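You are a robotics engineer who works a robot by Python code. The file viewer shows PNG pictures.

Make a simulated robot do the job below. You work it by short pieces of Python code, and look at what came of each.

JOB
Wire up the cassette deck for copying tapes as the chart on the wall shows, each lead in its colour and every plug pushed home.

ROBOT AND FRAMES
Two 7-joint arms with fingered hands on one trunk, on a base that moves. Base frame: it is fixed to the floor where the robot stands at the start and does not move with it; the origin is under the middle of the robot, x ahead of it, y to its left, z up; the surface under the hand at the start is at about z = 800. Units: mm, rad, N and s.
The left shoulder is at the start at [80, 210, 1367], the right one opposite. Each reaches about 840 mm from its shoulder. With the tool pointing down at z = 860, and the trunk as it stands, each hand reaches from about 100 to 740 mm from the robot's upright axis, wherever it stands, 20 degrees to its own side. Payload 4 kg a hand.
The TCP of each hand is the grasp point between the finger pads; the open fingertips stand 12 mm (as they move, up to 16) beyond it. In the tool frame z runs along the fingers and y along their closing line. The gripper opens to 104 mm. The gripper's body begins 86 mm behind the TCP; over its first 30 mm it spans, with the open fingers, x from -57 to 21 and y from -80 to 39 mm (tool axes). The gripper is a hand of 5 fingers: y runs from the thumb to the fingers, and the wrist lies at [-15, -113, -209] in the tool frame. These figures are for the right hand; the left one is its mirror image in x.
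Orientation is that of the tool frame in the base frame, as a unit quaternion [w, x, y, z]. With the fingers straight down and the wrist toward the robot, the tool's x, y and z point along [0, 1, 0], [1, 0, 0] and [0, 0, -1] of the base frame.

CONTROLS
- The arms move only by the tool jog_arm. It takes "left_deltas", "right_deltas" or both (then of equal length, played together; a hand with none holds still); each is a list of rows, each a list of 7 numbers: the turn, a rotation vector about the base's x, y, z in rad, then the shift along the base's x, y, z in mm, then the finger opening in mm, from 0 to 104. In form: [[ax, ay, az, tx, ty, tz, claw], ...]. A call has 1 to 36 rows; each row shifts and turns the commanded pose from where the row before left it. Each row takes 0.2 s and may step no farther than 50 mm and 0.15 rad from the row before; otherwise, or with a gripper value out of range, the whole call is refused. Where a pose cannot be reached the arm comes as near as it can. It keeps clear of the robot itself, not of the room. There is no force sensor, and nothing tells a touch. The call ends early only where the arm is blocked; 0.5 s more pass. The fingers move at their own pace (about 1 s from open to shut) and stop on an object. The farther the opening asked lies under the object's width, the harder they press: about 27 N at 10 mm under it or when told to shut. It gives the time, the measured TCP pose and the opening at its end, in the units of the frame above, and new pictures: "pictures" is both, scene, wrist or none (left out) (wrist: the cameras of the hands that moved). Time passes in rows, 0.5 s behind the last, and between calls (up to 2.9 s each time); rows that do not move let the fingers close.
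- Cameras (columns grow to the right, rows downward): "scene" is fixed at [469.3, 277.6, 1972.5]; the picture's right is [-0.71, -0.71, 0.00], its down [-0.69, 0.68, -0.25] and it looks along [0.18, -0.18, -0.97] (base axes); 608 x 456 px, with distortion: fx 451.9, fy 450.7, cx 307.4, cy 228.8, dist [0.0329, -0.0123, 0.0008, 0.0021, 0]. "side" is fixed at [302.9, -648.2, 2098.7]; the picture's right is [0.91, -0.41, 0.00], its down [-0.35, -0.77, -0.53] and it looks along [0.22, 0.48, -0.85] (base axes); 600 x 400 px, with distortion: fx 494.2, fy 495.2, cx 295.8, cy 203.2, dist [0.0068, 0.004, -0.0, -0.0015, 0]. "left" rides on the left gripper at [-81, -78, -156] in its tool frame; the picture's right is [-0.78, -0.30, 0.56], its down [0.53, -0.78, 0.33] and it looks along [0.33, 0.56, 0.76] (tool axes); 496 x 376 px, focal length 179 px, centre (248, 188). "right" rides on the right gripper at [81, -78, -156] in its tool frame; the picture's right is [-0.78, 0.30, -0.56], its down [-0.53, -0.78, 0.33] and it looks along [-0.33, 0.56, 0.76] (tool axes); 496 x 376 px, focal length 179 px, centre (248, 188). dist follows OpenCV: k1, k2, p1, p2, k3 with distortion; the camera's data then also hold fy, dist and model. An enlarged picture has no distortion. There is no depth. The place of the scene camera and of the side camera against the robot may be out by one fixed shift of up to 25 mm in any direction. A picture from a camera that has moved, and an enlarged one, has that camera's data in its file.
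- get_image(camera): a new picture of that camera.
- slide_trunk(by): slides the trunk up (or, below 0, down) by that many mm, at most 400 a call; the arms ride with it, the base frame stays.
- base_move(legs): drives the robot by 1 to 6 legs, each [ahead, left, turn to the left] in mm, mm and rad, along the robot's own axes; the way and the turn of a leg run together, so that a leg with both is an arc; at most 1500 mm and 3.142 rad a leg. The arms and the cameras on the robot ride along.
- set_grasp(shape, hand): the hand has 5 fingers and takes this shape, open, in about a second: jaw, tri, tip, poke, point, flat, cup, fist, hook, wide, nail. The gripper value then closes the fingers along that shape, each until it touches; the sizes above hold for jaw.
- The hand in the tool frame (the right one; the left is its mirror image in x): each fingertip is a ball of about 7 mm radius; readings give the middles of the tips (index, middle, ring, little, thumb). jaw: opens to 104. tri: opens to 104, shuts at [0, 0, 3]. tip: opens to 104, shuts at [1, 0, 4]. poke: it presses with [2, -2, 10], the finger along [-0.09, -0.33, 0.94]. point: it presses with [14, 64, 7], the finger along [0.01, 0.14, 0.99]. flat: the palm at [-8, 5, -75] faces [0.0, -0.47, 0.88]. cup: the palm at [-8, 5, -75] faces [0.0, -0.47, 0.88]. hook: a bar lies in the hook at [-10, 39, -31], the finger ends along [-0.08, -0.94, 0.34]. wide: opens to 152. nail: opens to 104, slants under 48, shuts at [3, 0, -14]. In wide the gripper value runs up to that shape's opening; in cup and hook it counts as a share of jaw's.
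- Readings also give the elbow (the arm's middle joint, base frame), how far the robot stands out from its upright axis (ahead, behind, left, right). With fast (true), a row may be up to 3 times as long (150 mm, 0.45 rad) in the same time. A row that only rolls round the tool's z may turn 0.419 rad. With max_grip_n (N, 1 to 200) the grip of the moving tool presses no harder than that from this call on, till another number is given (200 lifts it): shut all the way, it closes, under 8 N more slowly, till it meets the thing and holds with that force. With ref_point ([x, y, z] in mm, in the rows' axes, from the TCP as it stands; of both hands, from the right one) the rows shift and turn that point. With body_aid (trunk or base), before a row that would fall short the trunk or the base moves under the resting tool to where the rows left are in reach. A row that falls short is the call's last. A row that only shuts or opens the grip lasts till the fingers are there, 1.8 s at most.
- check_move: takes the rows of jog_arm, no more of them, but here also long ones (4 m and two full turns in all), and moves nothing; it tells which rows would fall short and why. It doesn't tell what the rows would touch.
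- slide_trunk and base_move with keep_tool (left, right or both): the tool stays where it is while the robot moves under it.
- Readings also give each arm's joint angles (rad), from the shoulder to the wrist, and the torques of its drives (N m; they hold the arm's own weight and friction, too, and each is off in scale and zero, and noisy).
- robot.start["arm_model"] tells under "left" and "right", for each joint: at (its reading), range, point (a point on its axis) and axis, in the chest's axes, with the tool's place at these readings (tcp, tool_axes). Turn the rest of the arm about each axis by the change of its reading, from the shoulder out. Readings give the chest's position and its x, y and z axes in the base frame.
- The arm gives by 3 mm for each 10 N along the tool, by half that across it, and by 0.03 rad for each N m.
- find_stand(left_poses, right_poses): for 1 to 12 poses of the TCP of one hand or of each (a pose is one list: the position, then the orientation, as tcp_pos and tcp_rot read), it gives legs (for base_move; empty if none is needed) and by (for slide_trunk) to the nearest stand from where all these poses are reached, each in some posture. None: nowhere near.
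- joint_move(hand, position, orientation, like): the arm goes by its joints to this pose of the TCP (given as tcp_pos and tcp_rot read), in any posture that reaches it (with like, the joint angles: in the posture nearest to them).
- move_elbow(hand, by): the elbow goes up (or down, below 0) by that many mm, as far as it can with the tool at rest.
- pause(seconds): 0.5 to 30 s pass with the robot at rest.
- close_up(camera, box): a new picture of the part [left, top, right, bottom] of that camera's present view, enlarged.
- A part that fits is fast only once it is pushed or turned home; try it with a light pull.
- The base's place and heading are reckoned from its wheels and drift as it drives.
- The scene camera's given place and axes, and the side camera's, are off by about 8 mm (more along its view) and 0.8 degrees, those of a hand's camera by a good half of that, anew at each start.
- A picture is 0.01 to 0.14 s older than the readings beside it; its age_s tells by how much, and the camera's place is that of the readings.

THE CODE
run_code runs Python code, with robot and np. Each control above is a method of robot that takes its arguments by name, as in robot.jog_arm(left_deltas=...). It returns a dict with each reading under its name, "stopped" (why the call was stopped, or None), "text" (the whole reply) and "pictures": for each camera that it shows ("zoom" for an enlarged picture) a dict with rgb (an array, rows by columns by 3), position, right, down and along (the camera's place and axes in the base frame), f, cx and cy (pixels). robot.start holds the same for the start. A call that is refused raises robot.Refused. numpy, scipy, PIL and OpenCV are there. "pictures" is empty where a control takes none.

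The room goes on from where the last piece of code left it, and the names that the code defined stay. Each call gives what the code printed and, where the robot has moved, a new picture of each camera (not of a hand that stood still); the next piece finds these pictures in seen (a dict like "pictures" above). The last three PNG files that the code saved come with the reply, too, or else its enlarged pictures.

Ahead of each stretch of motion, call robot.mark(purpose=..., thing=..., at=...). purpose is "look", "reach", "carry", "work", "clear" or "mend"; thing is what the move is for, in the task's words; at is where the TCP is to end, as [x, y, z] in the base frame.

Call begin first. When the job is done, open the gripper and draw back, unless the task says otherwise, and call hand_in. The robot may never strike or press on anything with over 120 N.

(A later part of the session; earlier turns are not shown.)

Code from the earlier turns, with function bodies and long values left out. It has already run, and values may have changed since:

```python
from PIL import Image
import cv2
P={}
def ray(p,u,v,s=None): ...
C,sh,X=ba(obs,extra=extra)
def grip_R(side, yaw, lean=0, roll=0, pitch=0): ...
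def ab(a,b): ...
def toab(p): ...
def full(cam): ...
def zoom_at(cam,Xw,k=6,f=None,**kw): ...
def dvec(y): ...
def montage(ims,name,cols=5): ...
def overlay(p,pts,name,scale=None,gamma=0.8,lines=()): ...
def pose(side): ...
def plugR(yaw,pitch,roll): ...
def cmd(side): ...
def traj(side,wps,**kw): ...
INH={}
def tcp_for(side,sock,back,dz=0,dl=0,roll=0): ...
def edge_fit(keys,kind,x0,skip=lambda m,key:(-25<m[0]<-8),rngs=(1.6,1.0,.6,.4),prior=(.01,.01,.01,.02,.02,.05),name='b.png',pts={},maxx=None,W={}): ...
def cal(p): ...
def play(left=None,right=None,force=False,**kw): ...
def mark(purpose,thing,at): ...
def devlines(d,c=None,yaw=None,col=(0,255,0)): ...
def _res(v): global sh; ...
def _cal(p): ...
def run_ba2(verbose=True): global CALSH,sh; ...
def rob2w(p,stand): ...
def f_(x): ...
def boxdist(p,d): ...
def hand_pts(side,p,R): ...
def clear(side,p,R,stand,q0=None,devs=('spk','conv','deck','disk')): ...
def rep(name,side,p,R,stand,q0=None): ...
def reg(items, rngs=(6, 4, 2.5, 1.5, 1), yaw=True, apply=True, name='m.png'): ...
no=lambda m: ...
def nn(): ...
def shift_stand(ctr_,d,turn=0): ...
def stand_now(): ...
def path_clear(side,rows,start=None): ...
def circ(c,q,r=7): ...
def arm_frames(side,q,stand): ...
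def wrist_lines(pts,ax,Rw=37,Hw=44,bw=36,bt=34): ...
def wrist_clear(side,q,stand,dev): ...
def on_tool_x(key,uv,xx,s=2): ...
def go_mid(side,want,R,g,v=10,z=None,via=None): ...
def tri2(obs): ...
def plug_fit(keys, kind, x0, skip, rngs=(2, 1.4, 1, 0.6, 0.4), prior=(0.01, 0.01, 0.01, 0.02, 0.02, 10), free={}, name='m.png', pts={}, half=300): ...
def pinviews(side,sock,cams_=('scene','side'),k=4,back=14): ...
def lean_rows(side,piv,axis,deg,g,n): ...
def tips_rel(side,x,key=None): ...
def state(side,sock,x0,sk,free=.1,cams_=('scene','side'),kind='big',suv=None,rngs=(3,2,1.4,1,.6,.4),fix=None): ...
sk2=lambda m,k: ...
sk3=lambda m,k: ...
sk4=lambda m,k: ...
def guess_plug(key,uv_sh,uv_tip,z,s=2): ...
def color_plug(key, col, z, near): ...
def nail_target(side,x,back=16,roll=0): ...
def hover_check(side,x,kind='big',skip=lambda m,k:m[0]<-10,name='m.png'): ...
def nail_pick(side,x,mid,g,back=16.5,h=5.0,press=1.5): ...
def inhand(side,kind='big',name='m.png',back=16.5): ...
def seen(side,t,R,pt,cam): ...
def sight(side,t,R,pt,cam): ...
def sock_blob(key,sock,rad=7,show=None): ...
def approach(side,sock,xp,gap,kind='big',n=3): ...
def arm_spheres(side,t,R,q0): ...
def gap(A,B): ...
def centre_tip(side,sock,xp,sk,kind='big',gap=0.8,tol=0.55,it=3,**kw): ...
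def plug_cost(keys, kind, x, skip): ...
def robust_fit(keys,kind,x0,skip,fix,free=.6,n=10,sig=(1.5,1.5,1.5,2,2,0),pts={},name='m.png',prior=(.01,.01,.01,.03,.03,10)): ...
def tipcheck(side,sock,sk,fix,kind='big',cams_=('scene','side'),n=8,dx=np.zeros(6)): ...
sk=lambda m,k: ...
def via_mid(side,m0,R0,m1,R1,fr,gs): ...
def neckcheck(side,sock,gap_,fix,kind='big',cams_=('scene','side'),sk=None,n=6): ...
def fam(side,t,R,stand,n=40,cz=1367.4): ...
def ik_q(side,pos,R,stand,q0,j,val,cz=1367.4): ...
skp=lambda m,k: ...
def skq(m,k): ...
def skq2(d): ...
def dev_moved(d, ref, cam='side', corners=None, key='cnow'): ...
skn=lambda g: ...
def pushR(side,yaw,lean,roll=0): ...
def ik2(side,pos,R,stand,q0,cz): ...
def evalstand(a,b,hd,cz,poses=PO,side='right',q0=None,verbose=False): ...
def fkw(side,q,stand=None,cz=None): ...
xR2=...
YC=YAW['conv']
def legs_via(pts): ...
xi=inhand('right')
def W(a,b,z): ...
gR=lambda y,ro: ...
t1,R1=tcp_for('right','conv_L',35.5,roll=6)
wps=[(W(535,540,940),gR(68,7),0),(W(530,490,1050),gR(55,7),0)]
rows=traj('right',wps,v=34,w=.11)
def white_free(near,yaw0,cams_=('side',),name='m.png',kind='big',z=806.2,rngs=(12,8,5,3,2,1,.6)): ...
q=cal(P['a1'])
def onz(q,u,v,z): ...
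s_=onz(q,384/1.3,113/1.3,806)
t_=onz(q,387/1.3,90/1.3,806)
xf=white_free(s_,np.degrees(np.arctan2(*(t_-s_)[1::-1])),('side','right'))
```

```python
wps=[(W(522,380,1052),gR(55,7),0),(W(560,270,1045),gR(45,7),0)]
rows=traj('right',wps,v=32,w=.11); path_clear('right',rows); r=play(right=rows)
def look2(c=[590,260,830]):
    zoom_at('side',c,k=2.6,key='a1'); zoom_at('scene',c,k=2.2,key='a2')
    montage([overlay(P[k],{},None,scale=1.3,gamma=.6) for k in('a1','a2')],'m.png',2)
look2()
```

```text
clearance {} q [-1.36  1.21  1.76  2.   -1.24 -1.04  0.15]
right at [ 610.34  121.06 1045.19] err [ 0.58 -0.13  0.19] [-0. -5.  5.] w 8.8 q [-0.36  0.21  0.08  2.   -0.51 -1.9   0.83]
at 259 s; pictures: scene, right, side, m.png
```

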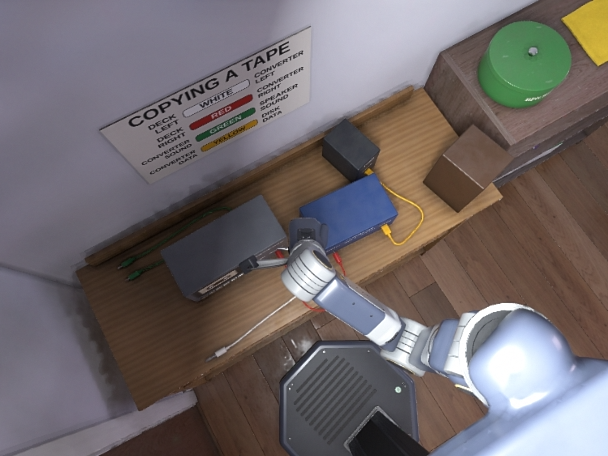

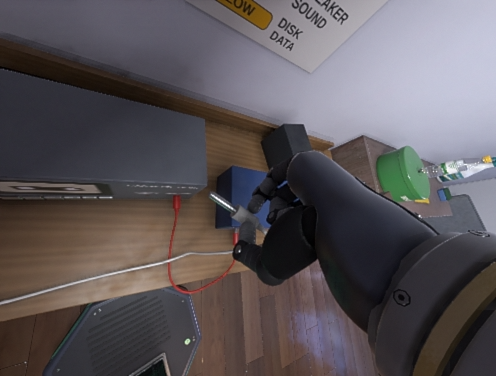

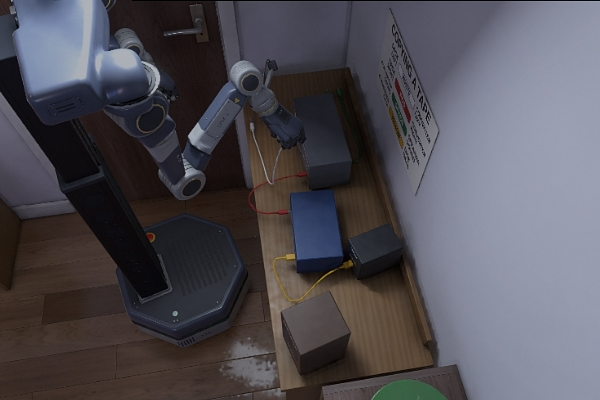

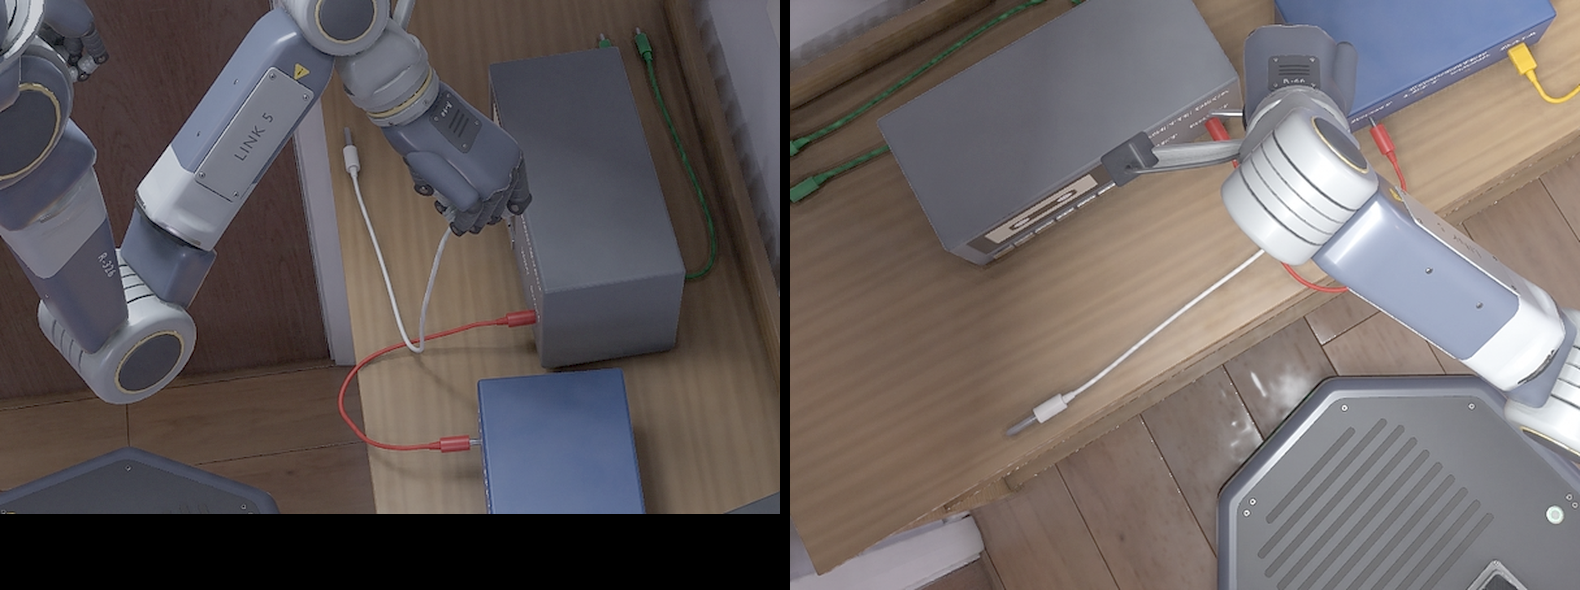

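```python
wps=[(W(650,180,1040),gR(35,7),0),(W(725,95,1030),gR(22,7),0)]
rows=traj('right',wps,v=30,w=.11); path_clear('right',rows); r=play(right=rows)
look2()
```

```text
clearance {} q [-0.46  1.09  1.42  1.41 -1.24 -1.13  0.34]
right at [ 727.23  -89.5  1028.95] err [ 1.54  0.04 -1.05] [-1.  4.  2.] w 8.8 q [ 0.06  0.61  0.3   1.41 -0.56 -1.61  0.72]
at 262 s; pictures: scene, right, side, m.png
```

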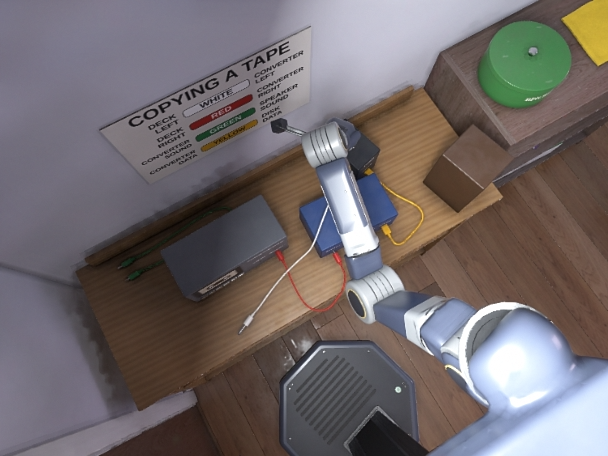

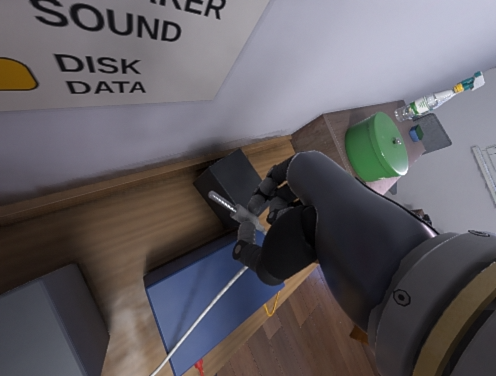

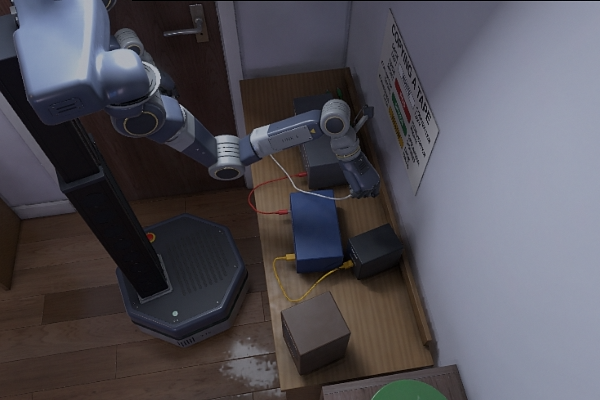

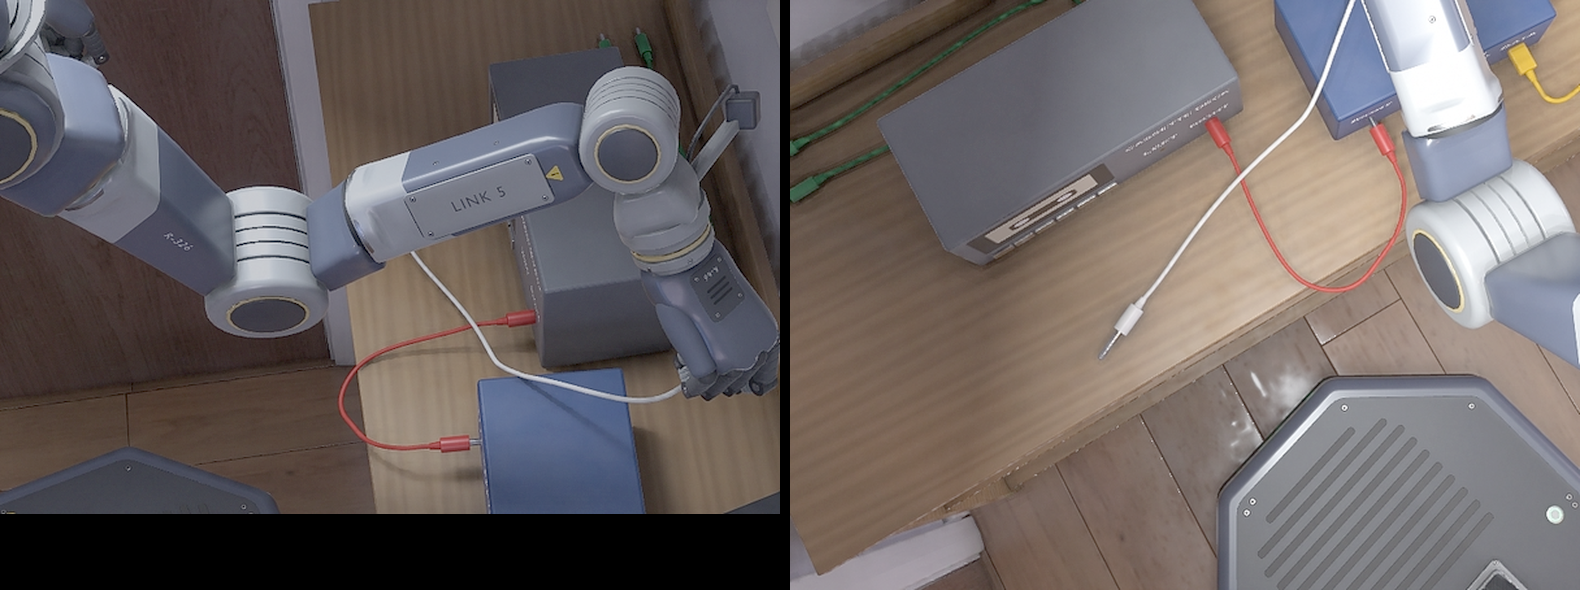

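```python
xi=inhand('right',name=None); INH['right']=(INH['right'][0],pose('right')[1].T@plugR(xi[3],xi[4],7))
t1,R1=tcp_for('right','conv_L',37,roll=6); print(toab(t1))
wps=[(W(610,85,1005),gR(2,7),0),(W(503,105,925),gR(-15,6),0),(t1-5*dvec(YC)+[0,0,25],R1,0),(t1,R1,0)]
rows=traj('right',wps,v=30,w=.11); path_clear('right',rows); r=play(right=rows,blend=0)
pinviews('right','conv_L',back=16)
look2(); im0=np.array(Image.open('m.png'))
montage([overlay(P[k],{'S':X['conv_L']},None,scale=1,gamma=.55) for k in('v_right','v_scene','v_side')]+[overlay(P['a2'],{},None,scale=1,gamma=.6),overlay(P['a1'],{},None,scale=1,gamma=.6)],'m.png',3)
```

```text
v_right 123 med|e| 0.01;
fit [ 746.04  -82.27 1043.29   22.26    6.65    0.  ]
index [-18.62 -13.04  -0.46] thumb [-17.61  11.31   3.85] mid [-18.12  -0.87   1.7 ]
in hand [ 20.99  -2.53 -14.58] w 8.8
[495.22 128.91]
clearance {'conv': 34} q [-1.22  0.57  1.93  1.46 -1.13 -1.3   1.45]
right at [510.88  -0.64 827.81] err [-0.85 -1.45 -0.85] [-0. -6. -2.] w 8.2 q [-0.2  -0.02  0.24  1.47 -0.48 -1.71  1.84]
at 266 s; pictures: scene, right, side, m.png
```

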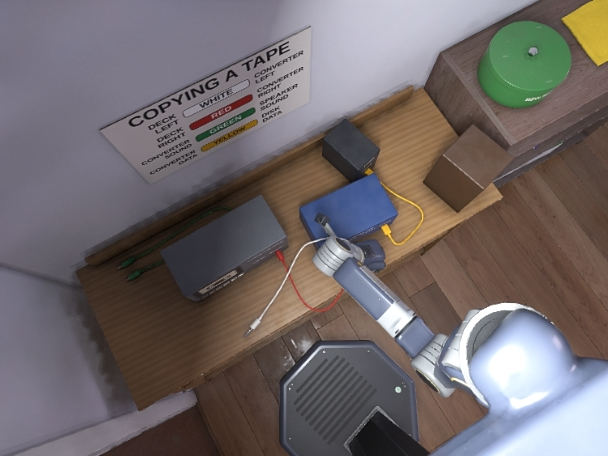

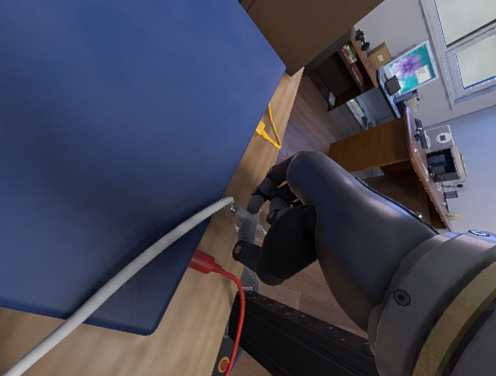

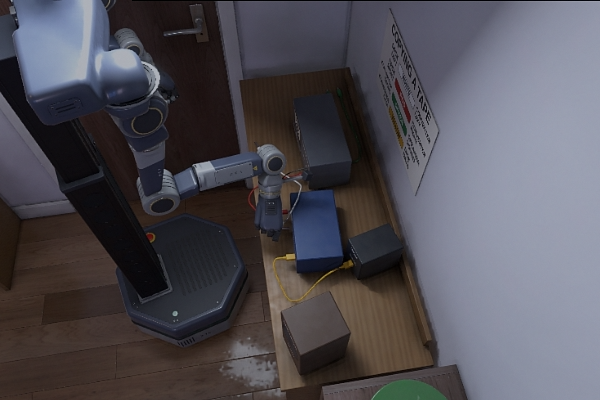

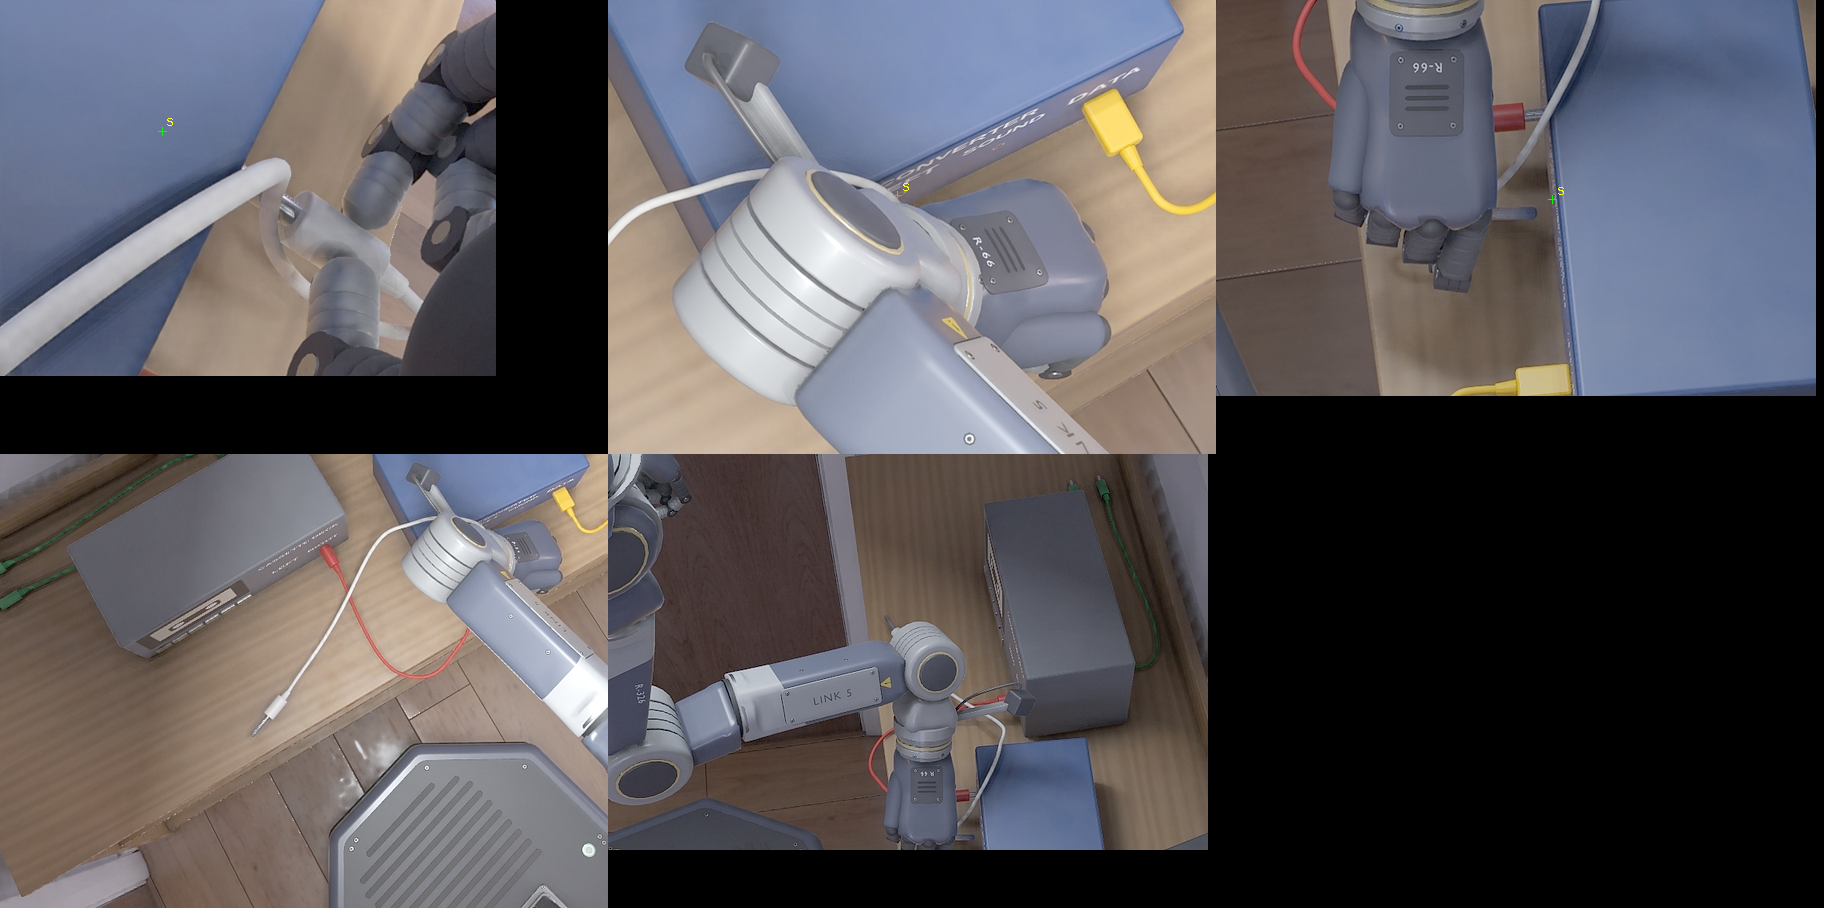

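```python
mark('mend','white cable off the converter top',W(425,60,900))
t0,R0=cmd('right')
wps=[(t0-25*dvec(YC)+[0,0,30],R0,0),(W(425,60,905),gR(-33,6),0)]
rows=traj('right',wps,v=26,w=.1); path_clear('right',rows); r=play(right=rows)
look2([540,150,830])
```

```text
clearance {'conv': 44} q [ 1.29 -0.42 -0.7   1.93 -0.81 -1.56  1.51]
right at [425.45 -48.19 905.31] err [-1.03  0.14  0.31] [-0. -0. -1.] w 8.2 q [-0.11 -0.31  0.31  1.93 -0.42 -1.83  1.9 ]
at 268 s; pictures: scene, right, side, m.png
```

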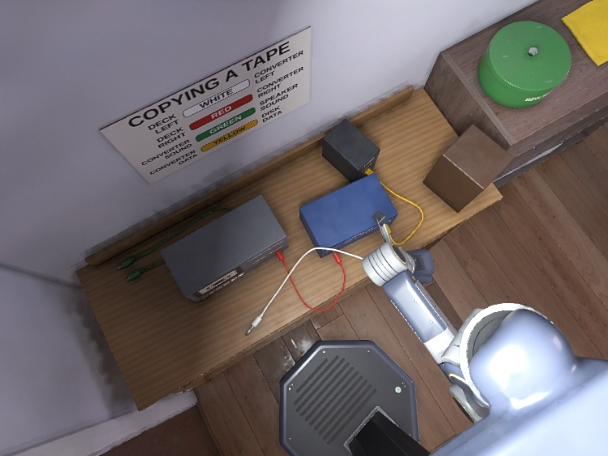

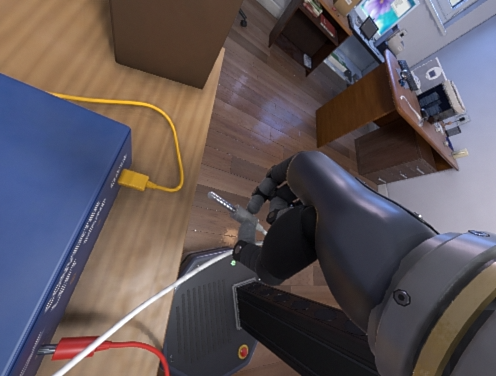

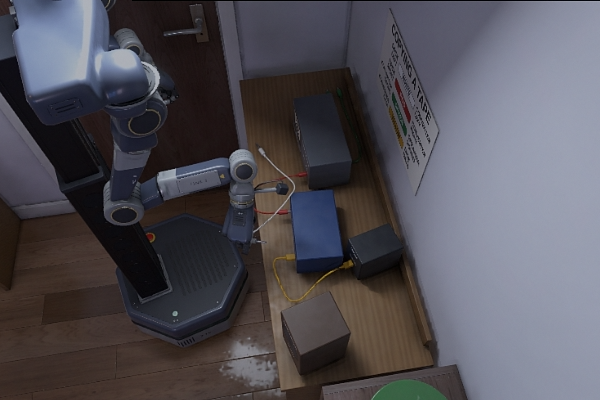

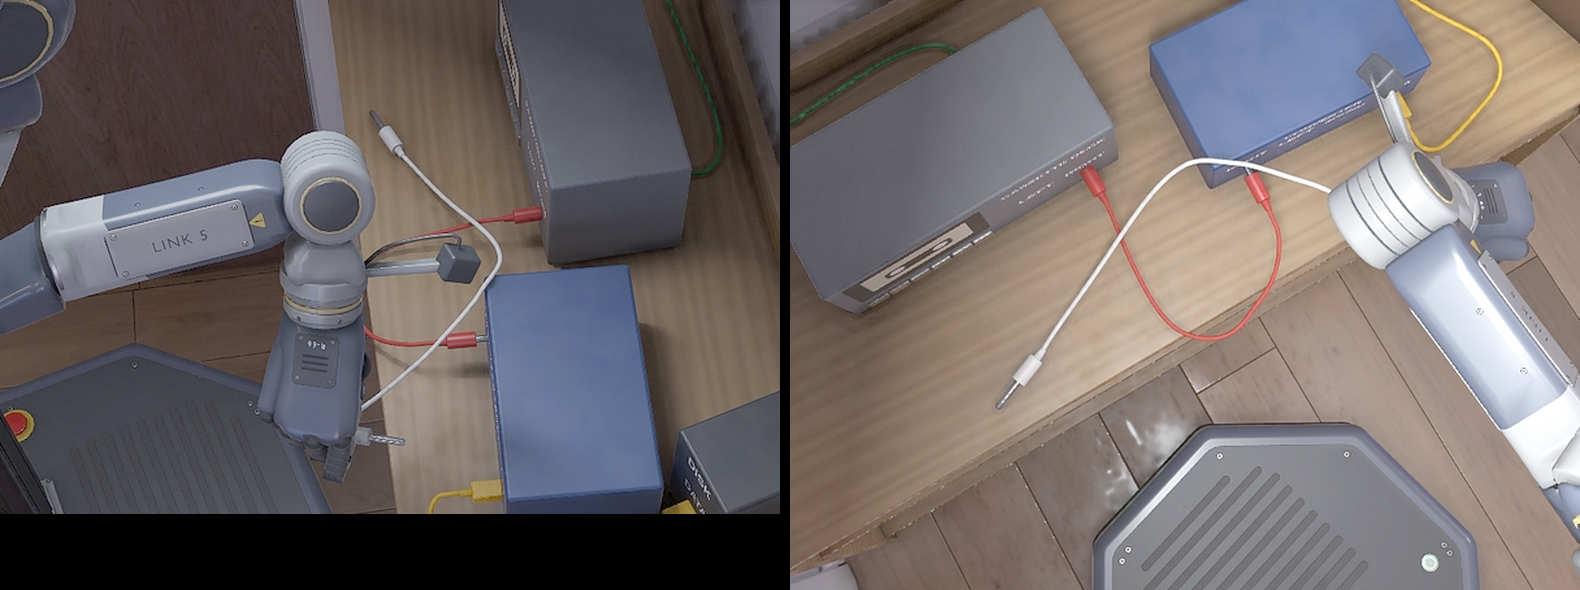

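```python
def white_curve(key,thr=.62):
    im=P[key]['rgb'].astype(float); g=im.mean(2); th=cv2.morphologyEx(g,cv2.MORPH_TOPHAT,np.ones((9,9),np.uint8)); return th
qs,qc_=cal(P['a1']),cal(P['a2'])
side_pts=np.array([(402,153),(435,186),(470,216),(494,240),(501,260),(490,287),(465,315),(430,350),(395,381),(364,405)])/1.3
sc_pts=(np.array([(1040,352),(1070,300),(1105,250),(1135,213),(1165,180),(1195,160),(1230,162),(1280,174),(1330,190)])-[790,0])/1.3
dens=np.concatenate([np.linspace(sc_pts[i],sc_pts[i+1],30) for i in range(len(sc_pts)-1)]); RS=[ray(qc_,*p,1) for p in dens]; pp=[]
for p in side_pts:
    a,d=ray(qs,*p,1); best=None
    for b,e in RS:
        n=np.cross(d,e); dist=abs((b-a)@n)/np.linalg.norm(n)
        s=np.linalg.lstsq(np.c_[d,-e],b-a,rcond=None)[0]; w=a+s[0]*d
        if 795<w[2]<960 and (best is None or dist<best[0]): best=(dist,w)
    if best: print(toab(best[1]).round(),best[1][2].round(),round(best[0],1)); pp.append(best[1])
print('corner',toab(X['conv_tFL']), 'R2',toab(xR2[:3]))
```

```text
[513. 417.] 808.0 0.4
[539. 373.] 808.0 0.0
[564. 305.] 847.0 0.1
[578. 249.] 884.0 0.3
[583. 246.] 854.0 0.8
[566. 199.] 887.0 0.0
[539. 171.] 891.0 0.1
[504. 140.] 893.0 0.2
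[471. 126.] 875.0 25.8
[442. 117.] 857.0 57.2
corner [563.28 208.42] R2 [548.67 175.65]
at 268 s; pictures: none, as the robot has not moved
```

```python
wps=[(W(385,25,885),gR(-38,6),0)]
rows=traj('right',wps,v=24,w=.1); path_clear('right',rows); r=play(right=rows)
look2([540,150,830])
```

```text
clearance {} q [ 1.18 -0.45 -0.41  1.93 -0.72 -1.46  1.51]
right at [378.18 -72.52 885.24] err [-0.81 -0.33  0.24] [ 3.  4. -3.] w 8.2 q [-0.07 -0.44  0.38  1.93 -0.34 -1.72  1.94]
at 270 s; pictures: scene, right, side, m.png
```

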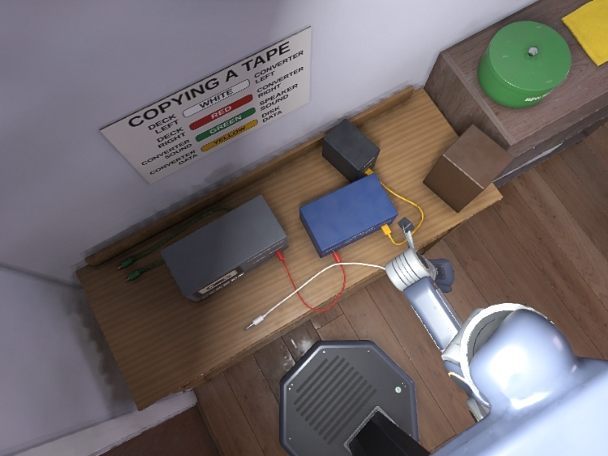

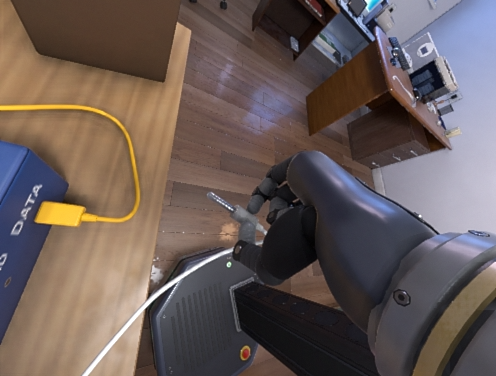

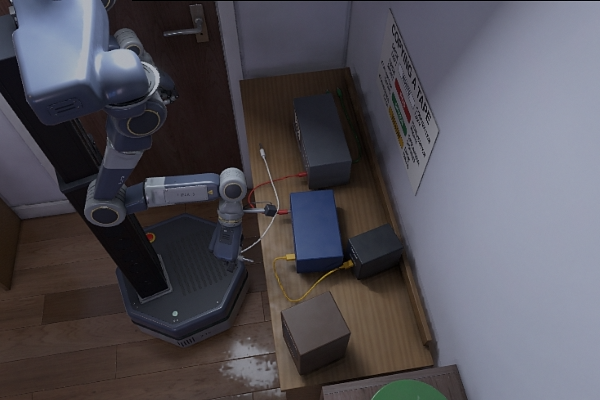

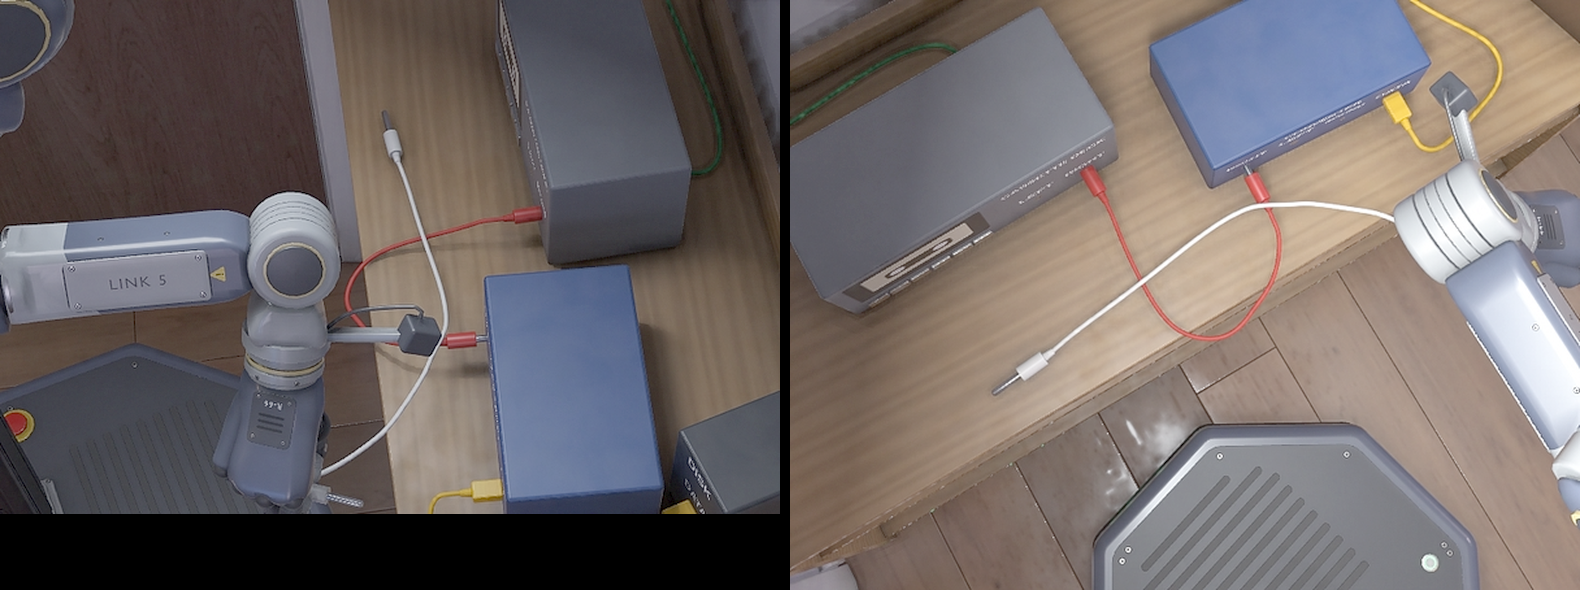

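```python
xi=inhand('right',name=None); INH['right']=(INH['right'][0],pose('right')[1].T@plugR(xi[3],xi[4],6))
t1,R1=tcp_for('right','conv_L',38,roll=5); print(toab(t1),t1[2])
mark('carry','white plug to converter LEFT',t1+26*dvec(YC))
wps=[(W(468,45,868),gR(-30,6),0),(W(488,98,852),gR(-22,6),0),(t1,R1,0)]
rows=traj('right',wps,v=22,w=.1); path_clear('right',rows); r=play(right=rows,blend=0)
pinviews('right','conv_L',back=16)
look2([540,150,830])
montage([overlay(P[k],{'S':X['conv_L']},None,scale=1,gamma=.55) for k in('v_right','v_scene','v_side')]+[overlay(P['a2'],{},None,scale=1,gamma=.6),overlay(P['a1'],{},None,scale=1,gamma=.6)],'m.png',3)
```

```text
v_right 112 med|e| 0.05;
fit [392.57 -85.53 891.83 -39.64  -0.79   0.  ]
index [-15.23 -10.87   4.42] thumb [-15.99  12.71   8.59] mid [-15.61   0.92   6.51]
in hand [18.57  0.06 -7.57] w 8.2
[498.39 129.78] 833.0948714428748
clearance {'conv': 41} q [ 1.21 -0.22 -1.    1.54 -0.75 -1.5   1.75]
right at [516.27  -0.93 833.63] err [ 1.25 -1.8   0.53] [ 5. -1. -1.] w 8.1 q [-0.27 -0.1   0.23  1.54 -0.5  -1.64  1.94]
at 272 s; pictures: scene, right, side, m.png
```

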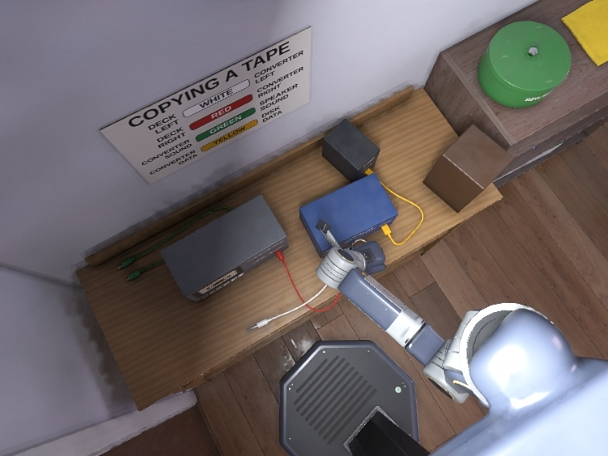

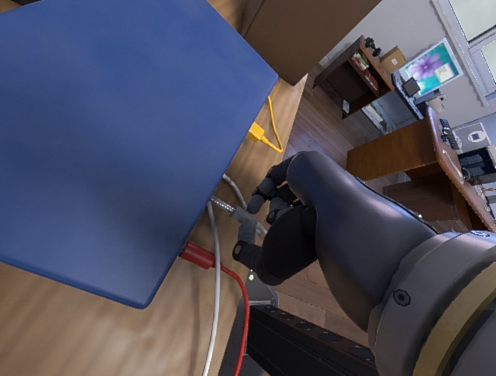

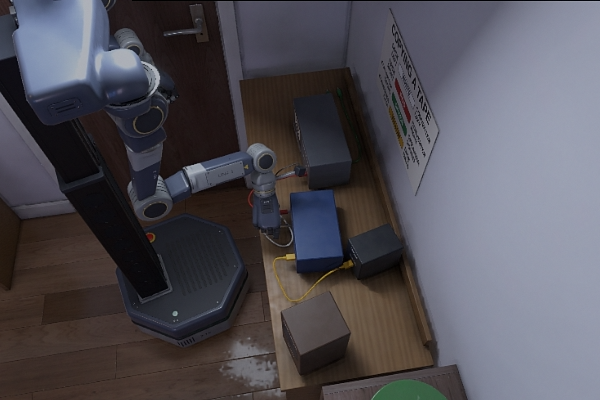

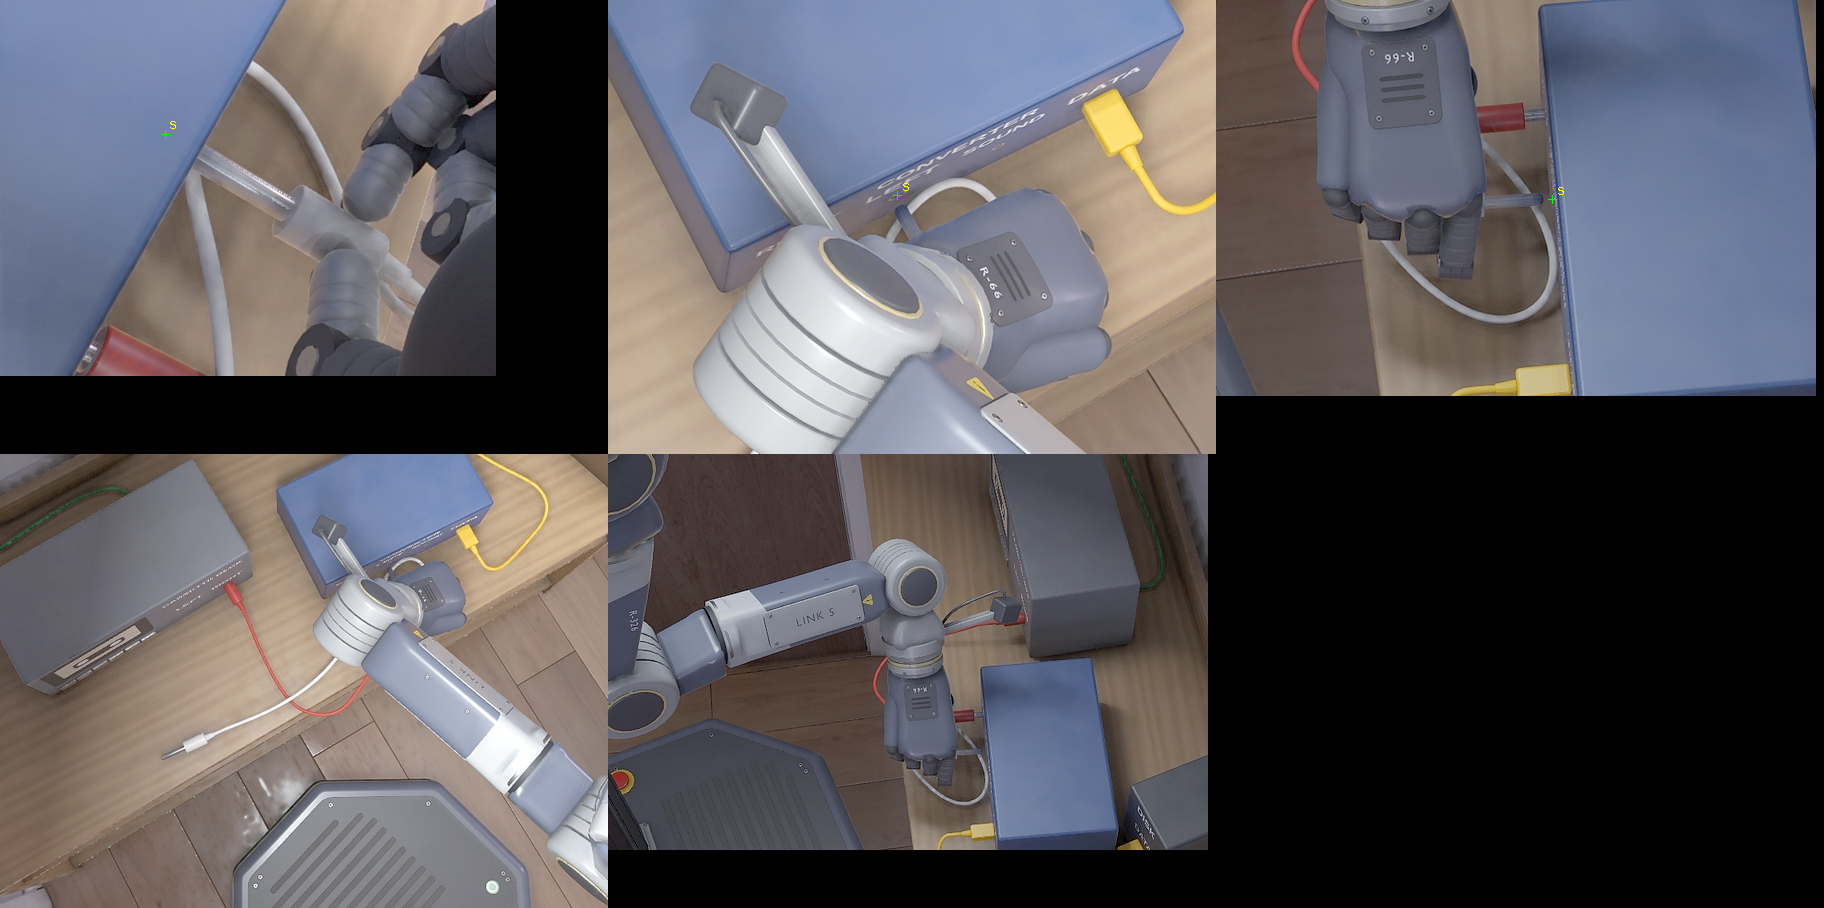

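```python
def skw(d=0):
    def f(m,k):
        if d>0 and m[0]>30-d-3: return True
        if k=='v_right': return m[0]<-27 or -23<m[0]<-8 or m[0]>22-d
        if k=='v_scene': return m[0]<19
        return m[0]<3
    return f
x,e=tipcheck('right','conv_L',skw(),[0,0,0])
```

```text
edge strength [15.23 19.04 15.84]
v_right fix [-0.34  1.54 -0.22]
  v_right 138 med|e| 0.04;  v_scene 51 med|e| 0.04;  v_side 117 med|e| 0.03;
fit [536.48  -5.37 841.8  -18.29  -4.18   5.35]
tip vs socket (along,left,up) [-4.27  1.56 -1.19] yaw err 0.6 pitch -4.2 roll 5.3
index [-17.75 -12.65   0.89] thumb [-18.52  10.99   4.75] mid [-18.14  -0.83   2.82]
lag [-2.37  2.03  1.14]
at 272 s; pictures: m.png
```

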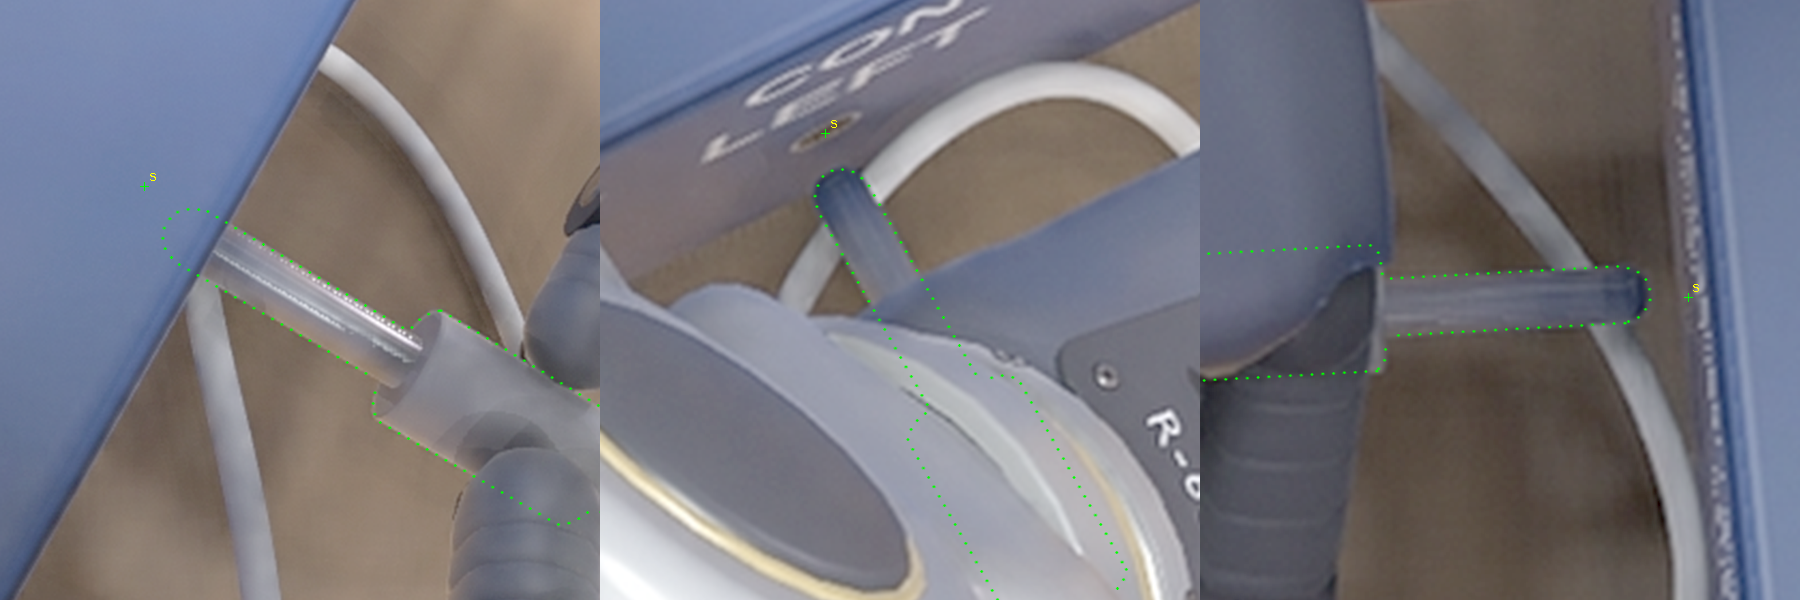

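```python
x0=approach('right','conv_L',x,1.8,n=3)
x,e=tipcheck('right','conv_L',skw(),P['v_right']['fix'].copy(),n=6)
```

```text
right at [517.69  -1.13 831.7 ] err [0.23 0.08 0.37] [-0. -1. -4.] w 8.1 q [-0.27 -0.13  0.22  1.55 -0.51 -1.59  2.  ]
edge strength [15.76 18.27 16.4 ]
v_right fix [ 0.84  0.34 -1.35]
  v_right 140 med|e| 0.04;  v_scene 51 med|e| 0.05;  v_side 117 med|e| 0.03;
fit [538.08  -6.65 840.11 -18.86  -2.25   5.02]
tip vs socket (along,left,up) [-2.28  0.56 -1.87] yaw err -0.0 pitch -2.3 roll 5.0
index [-17.63 -12.55   1.33] thumb [-18.47  11.11   5.03] mid [-18.05  -0.72   3.18]
lag [-0.59  0.56  0.33]
at 273 s; pictures: scene, right, side, m.png
```

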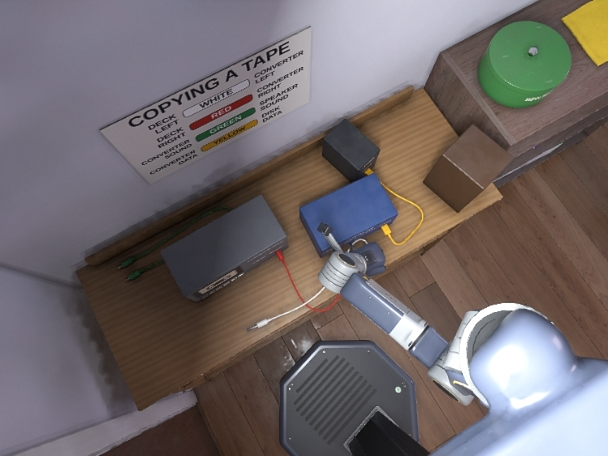

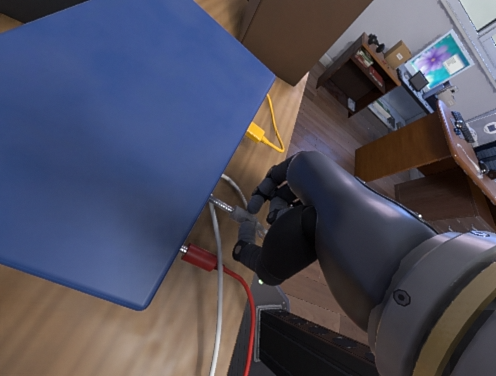

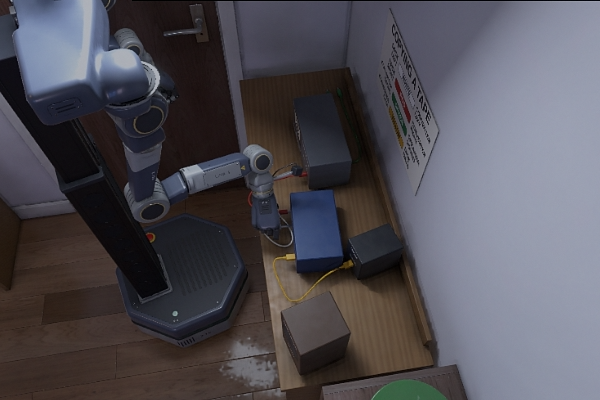

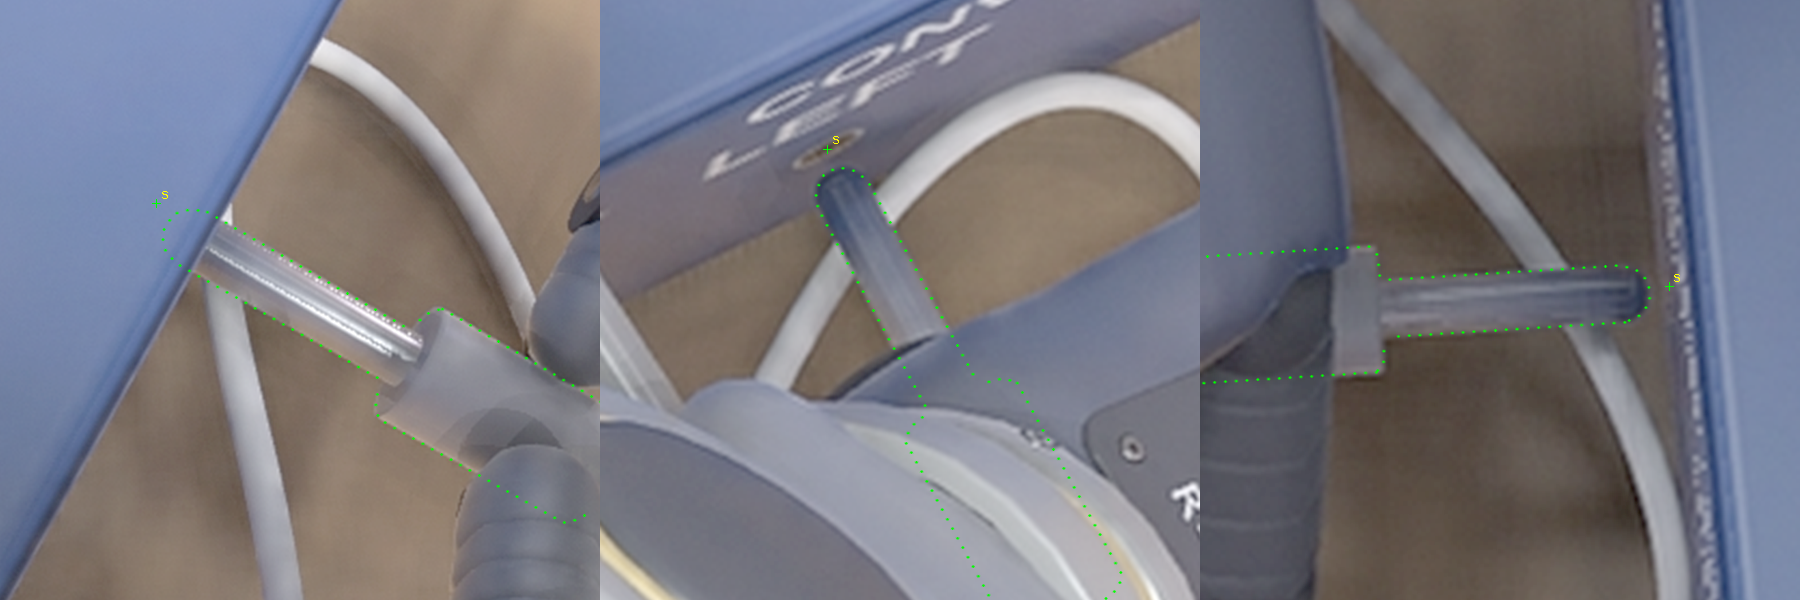

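```python
x0=approach('right','conv_L',x,1.6,n=2)
x,e=tipcheck('right','conv_L',skw(),P['v_right']['fix'].copy(),n=6)
```

```text
right at [518.75  -2.71 831.75] err [ 0.53 -0.64  0.11] [-2. -2. -4.] w 8.1 q [-0.28 -0.15  0.21  1.57 -0.52 -1.57  2.04]
edge strength [15.93 18.17 16.21]
v_right fix [-0.24  1.3  -1.68]
  v_right 145 med|e| 0.04;  v_scene 51 med|e| 0.06;  v_side 117 med|e| 0.03;
fit [538.1   -7.61 839.73 -18.79  -4.16   4.95]
tip vs socket (along,left,up) [-2.   -0.3  -3.25] yaw err 0.1 pitch -4.2 roll 5.0
index [-17.06 -11.75   0.76] thumb [-18.84  11.03   5.08] mid [-17.95  -0.36   2.92]
lag [-1.64  1.57  0.04]
at 274 s; pictures: scene, side, m.png
```

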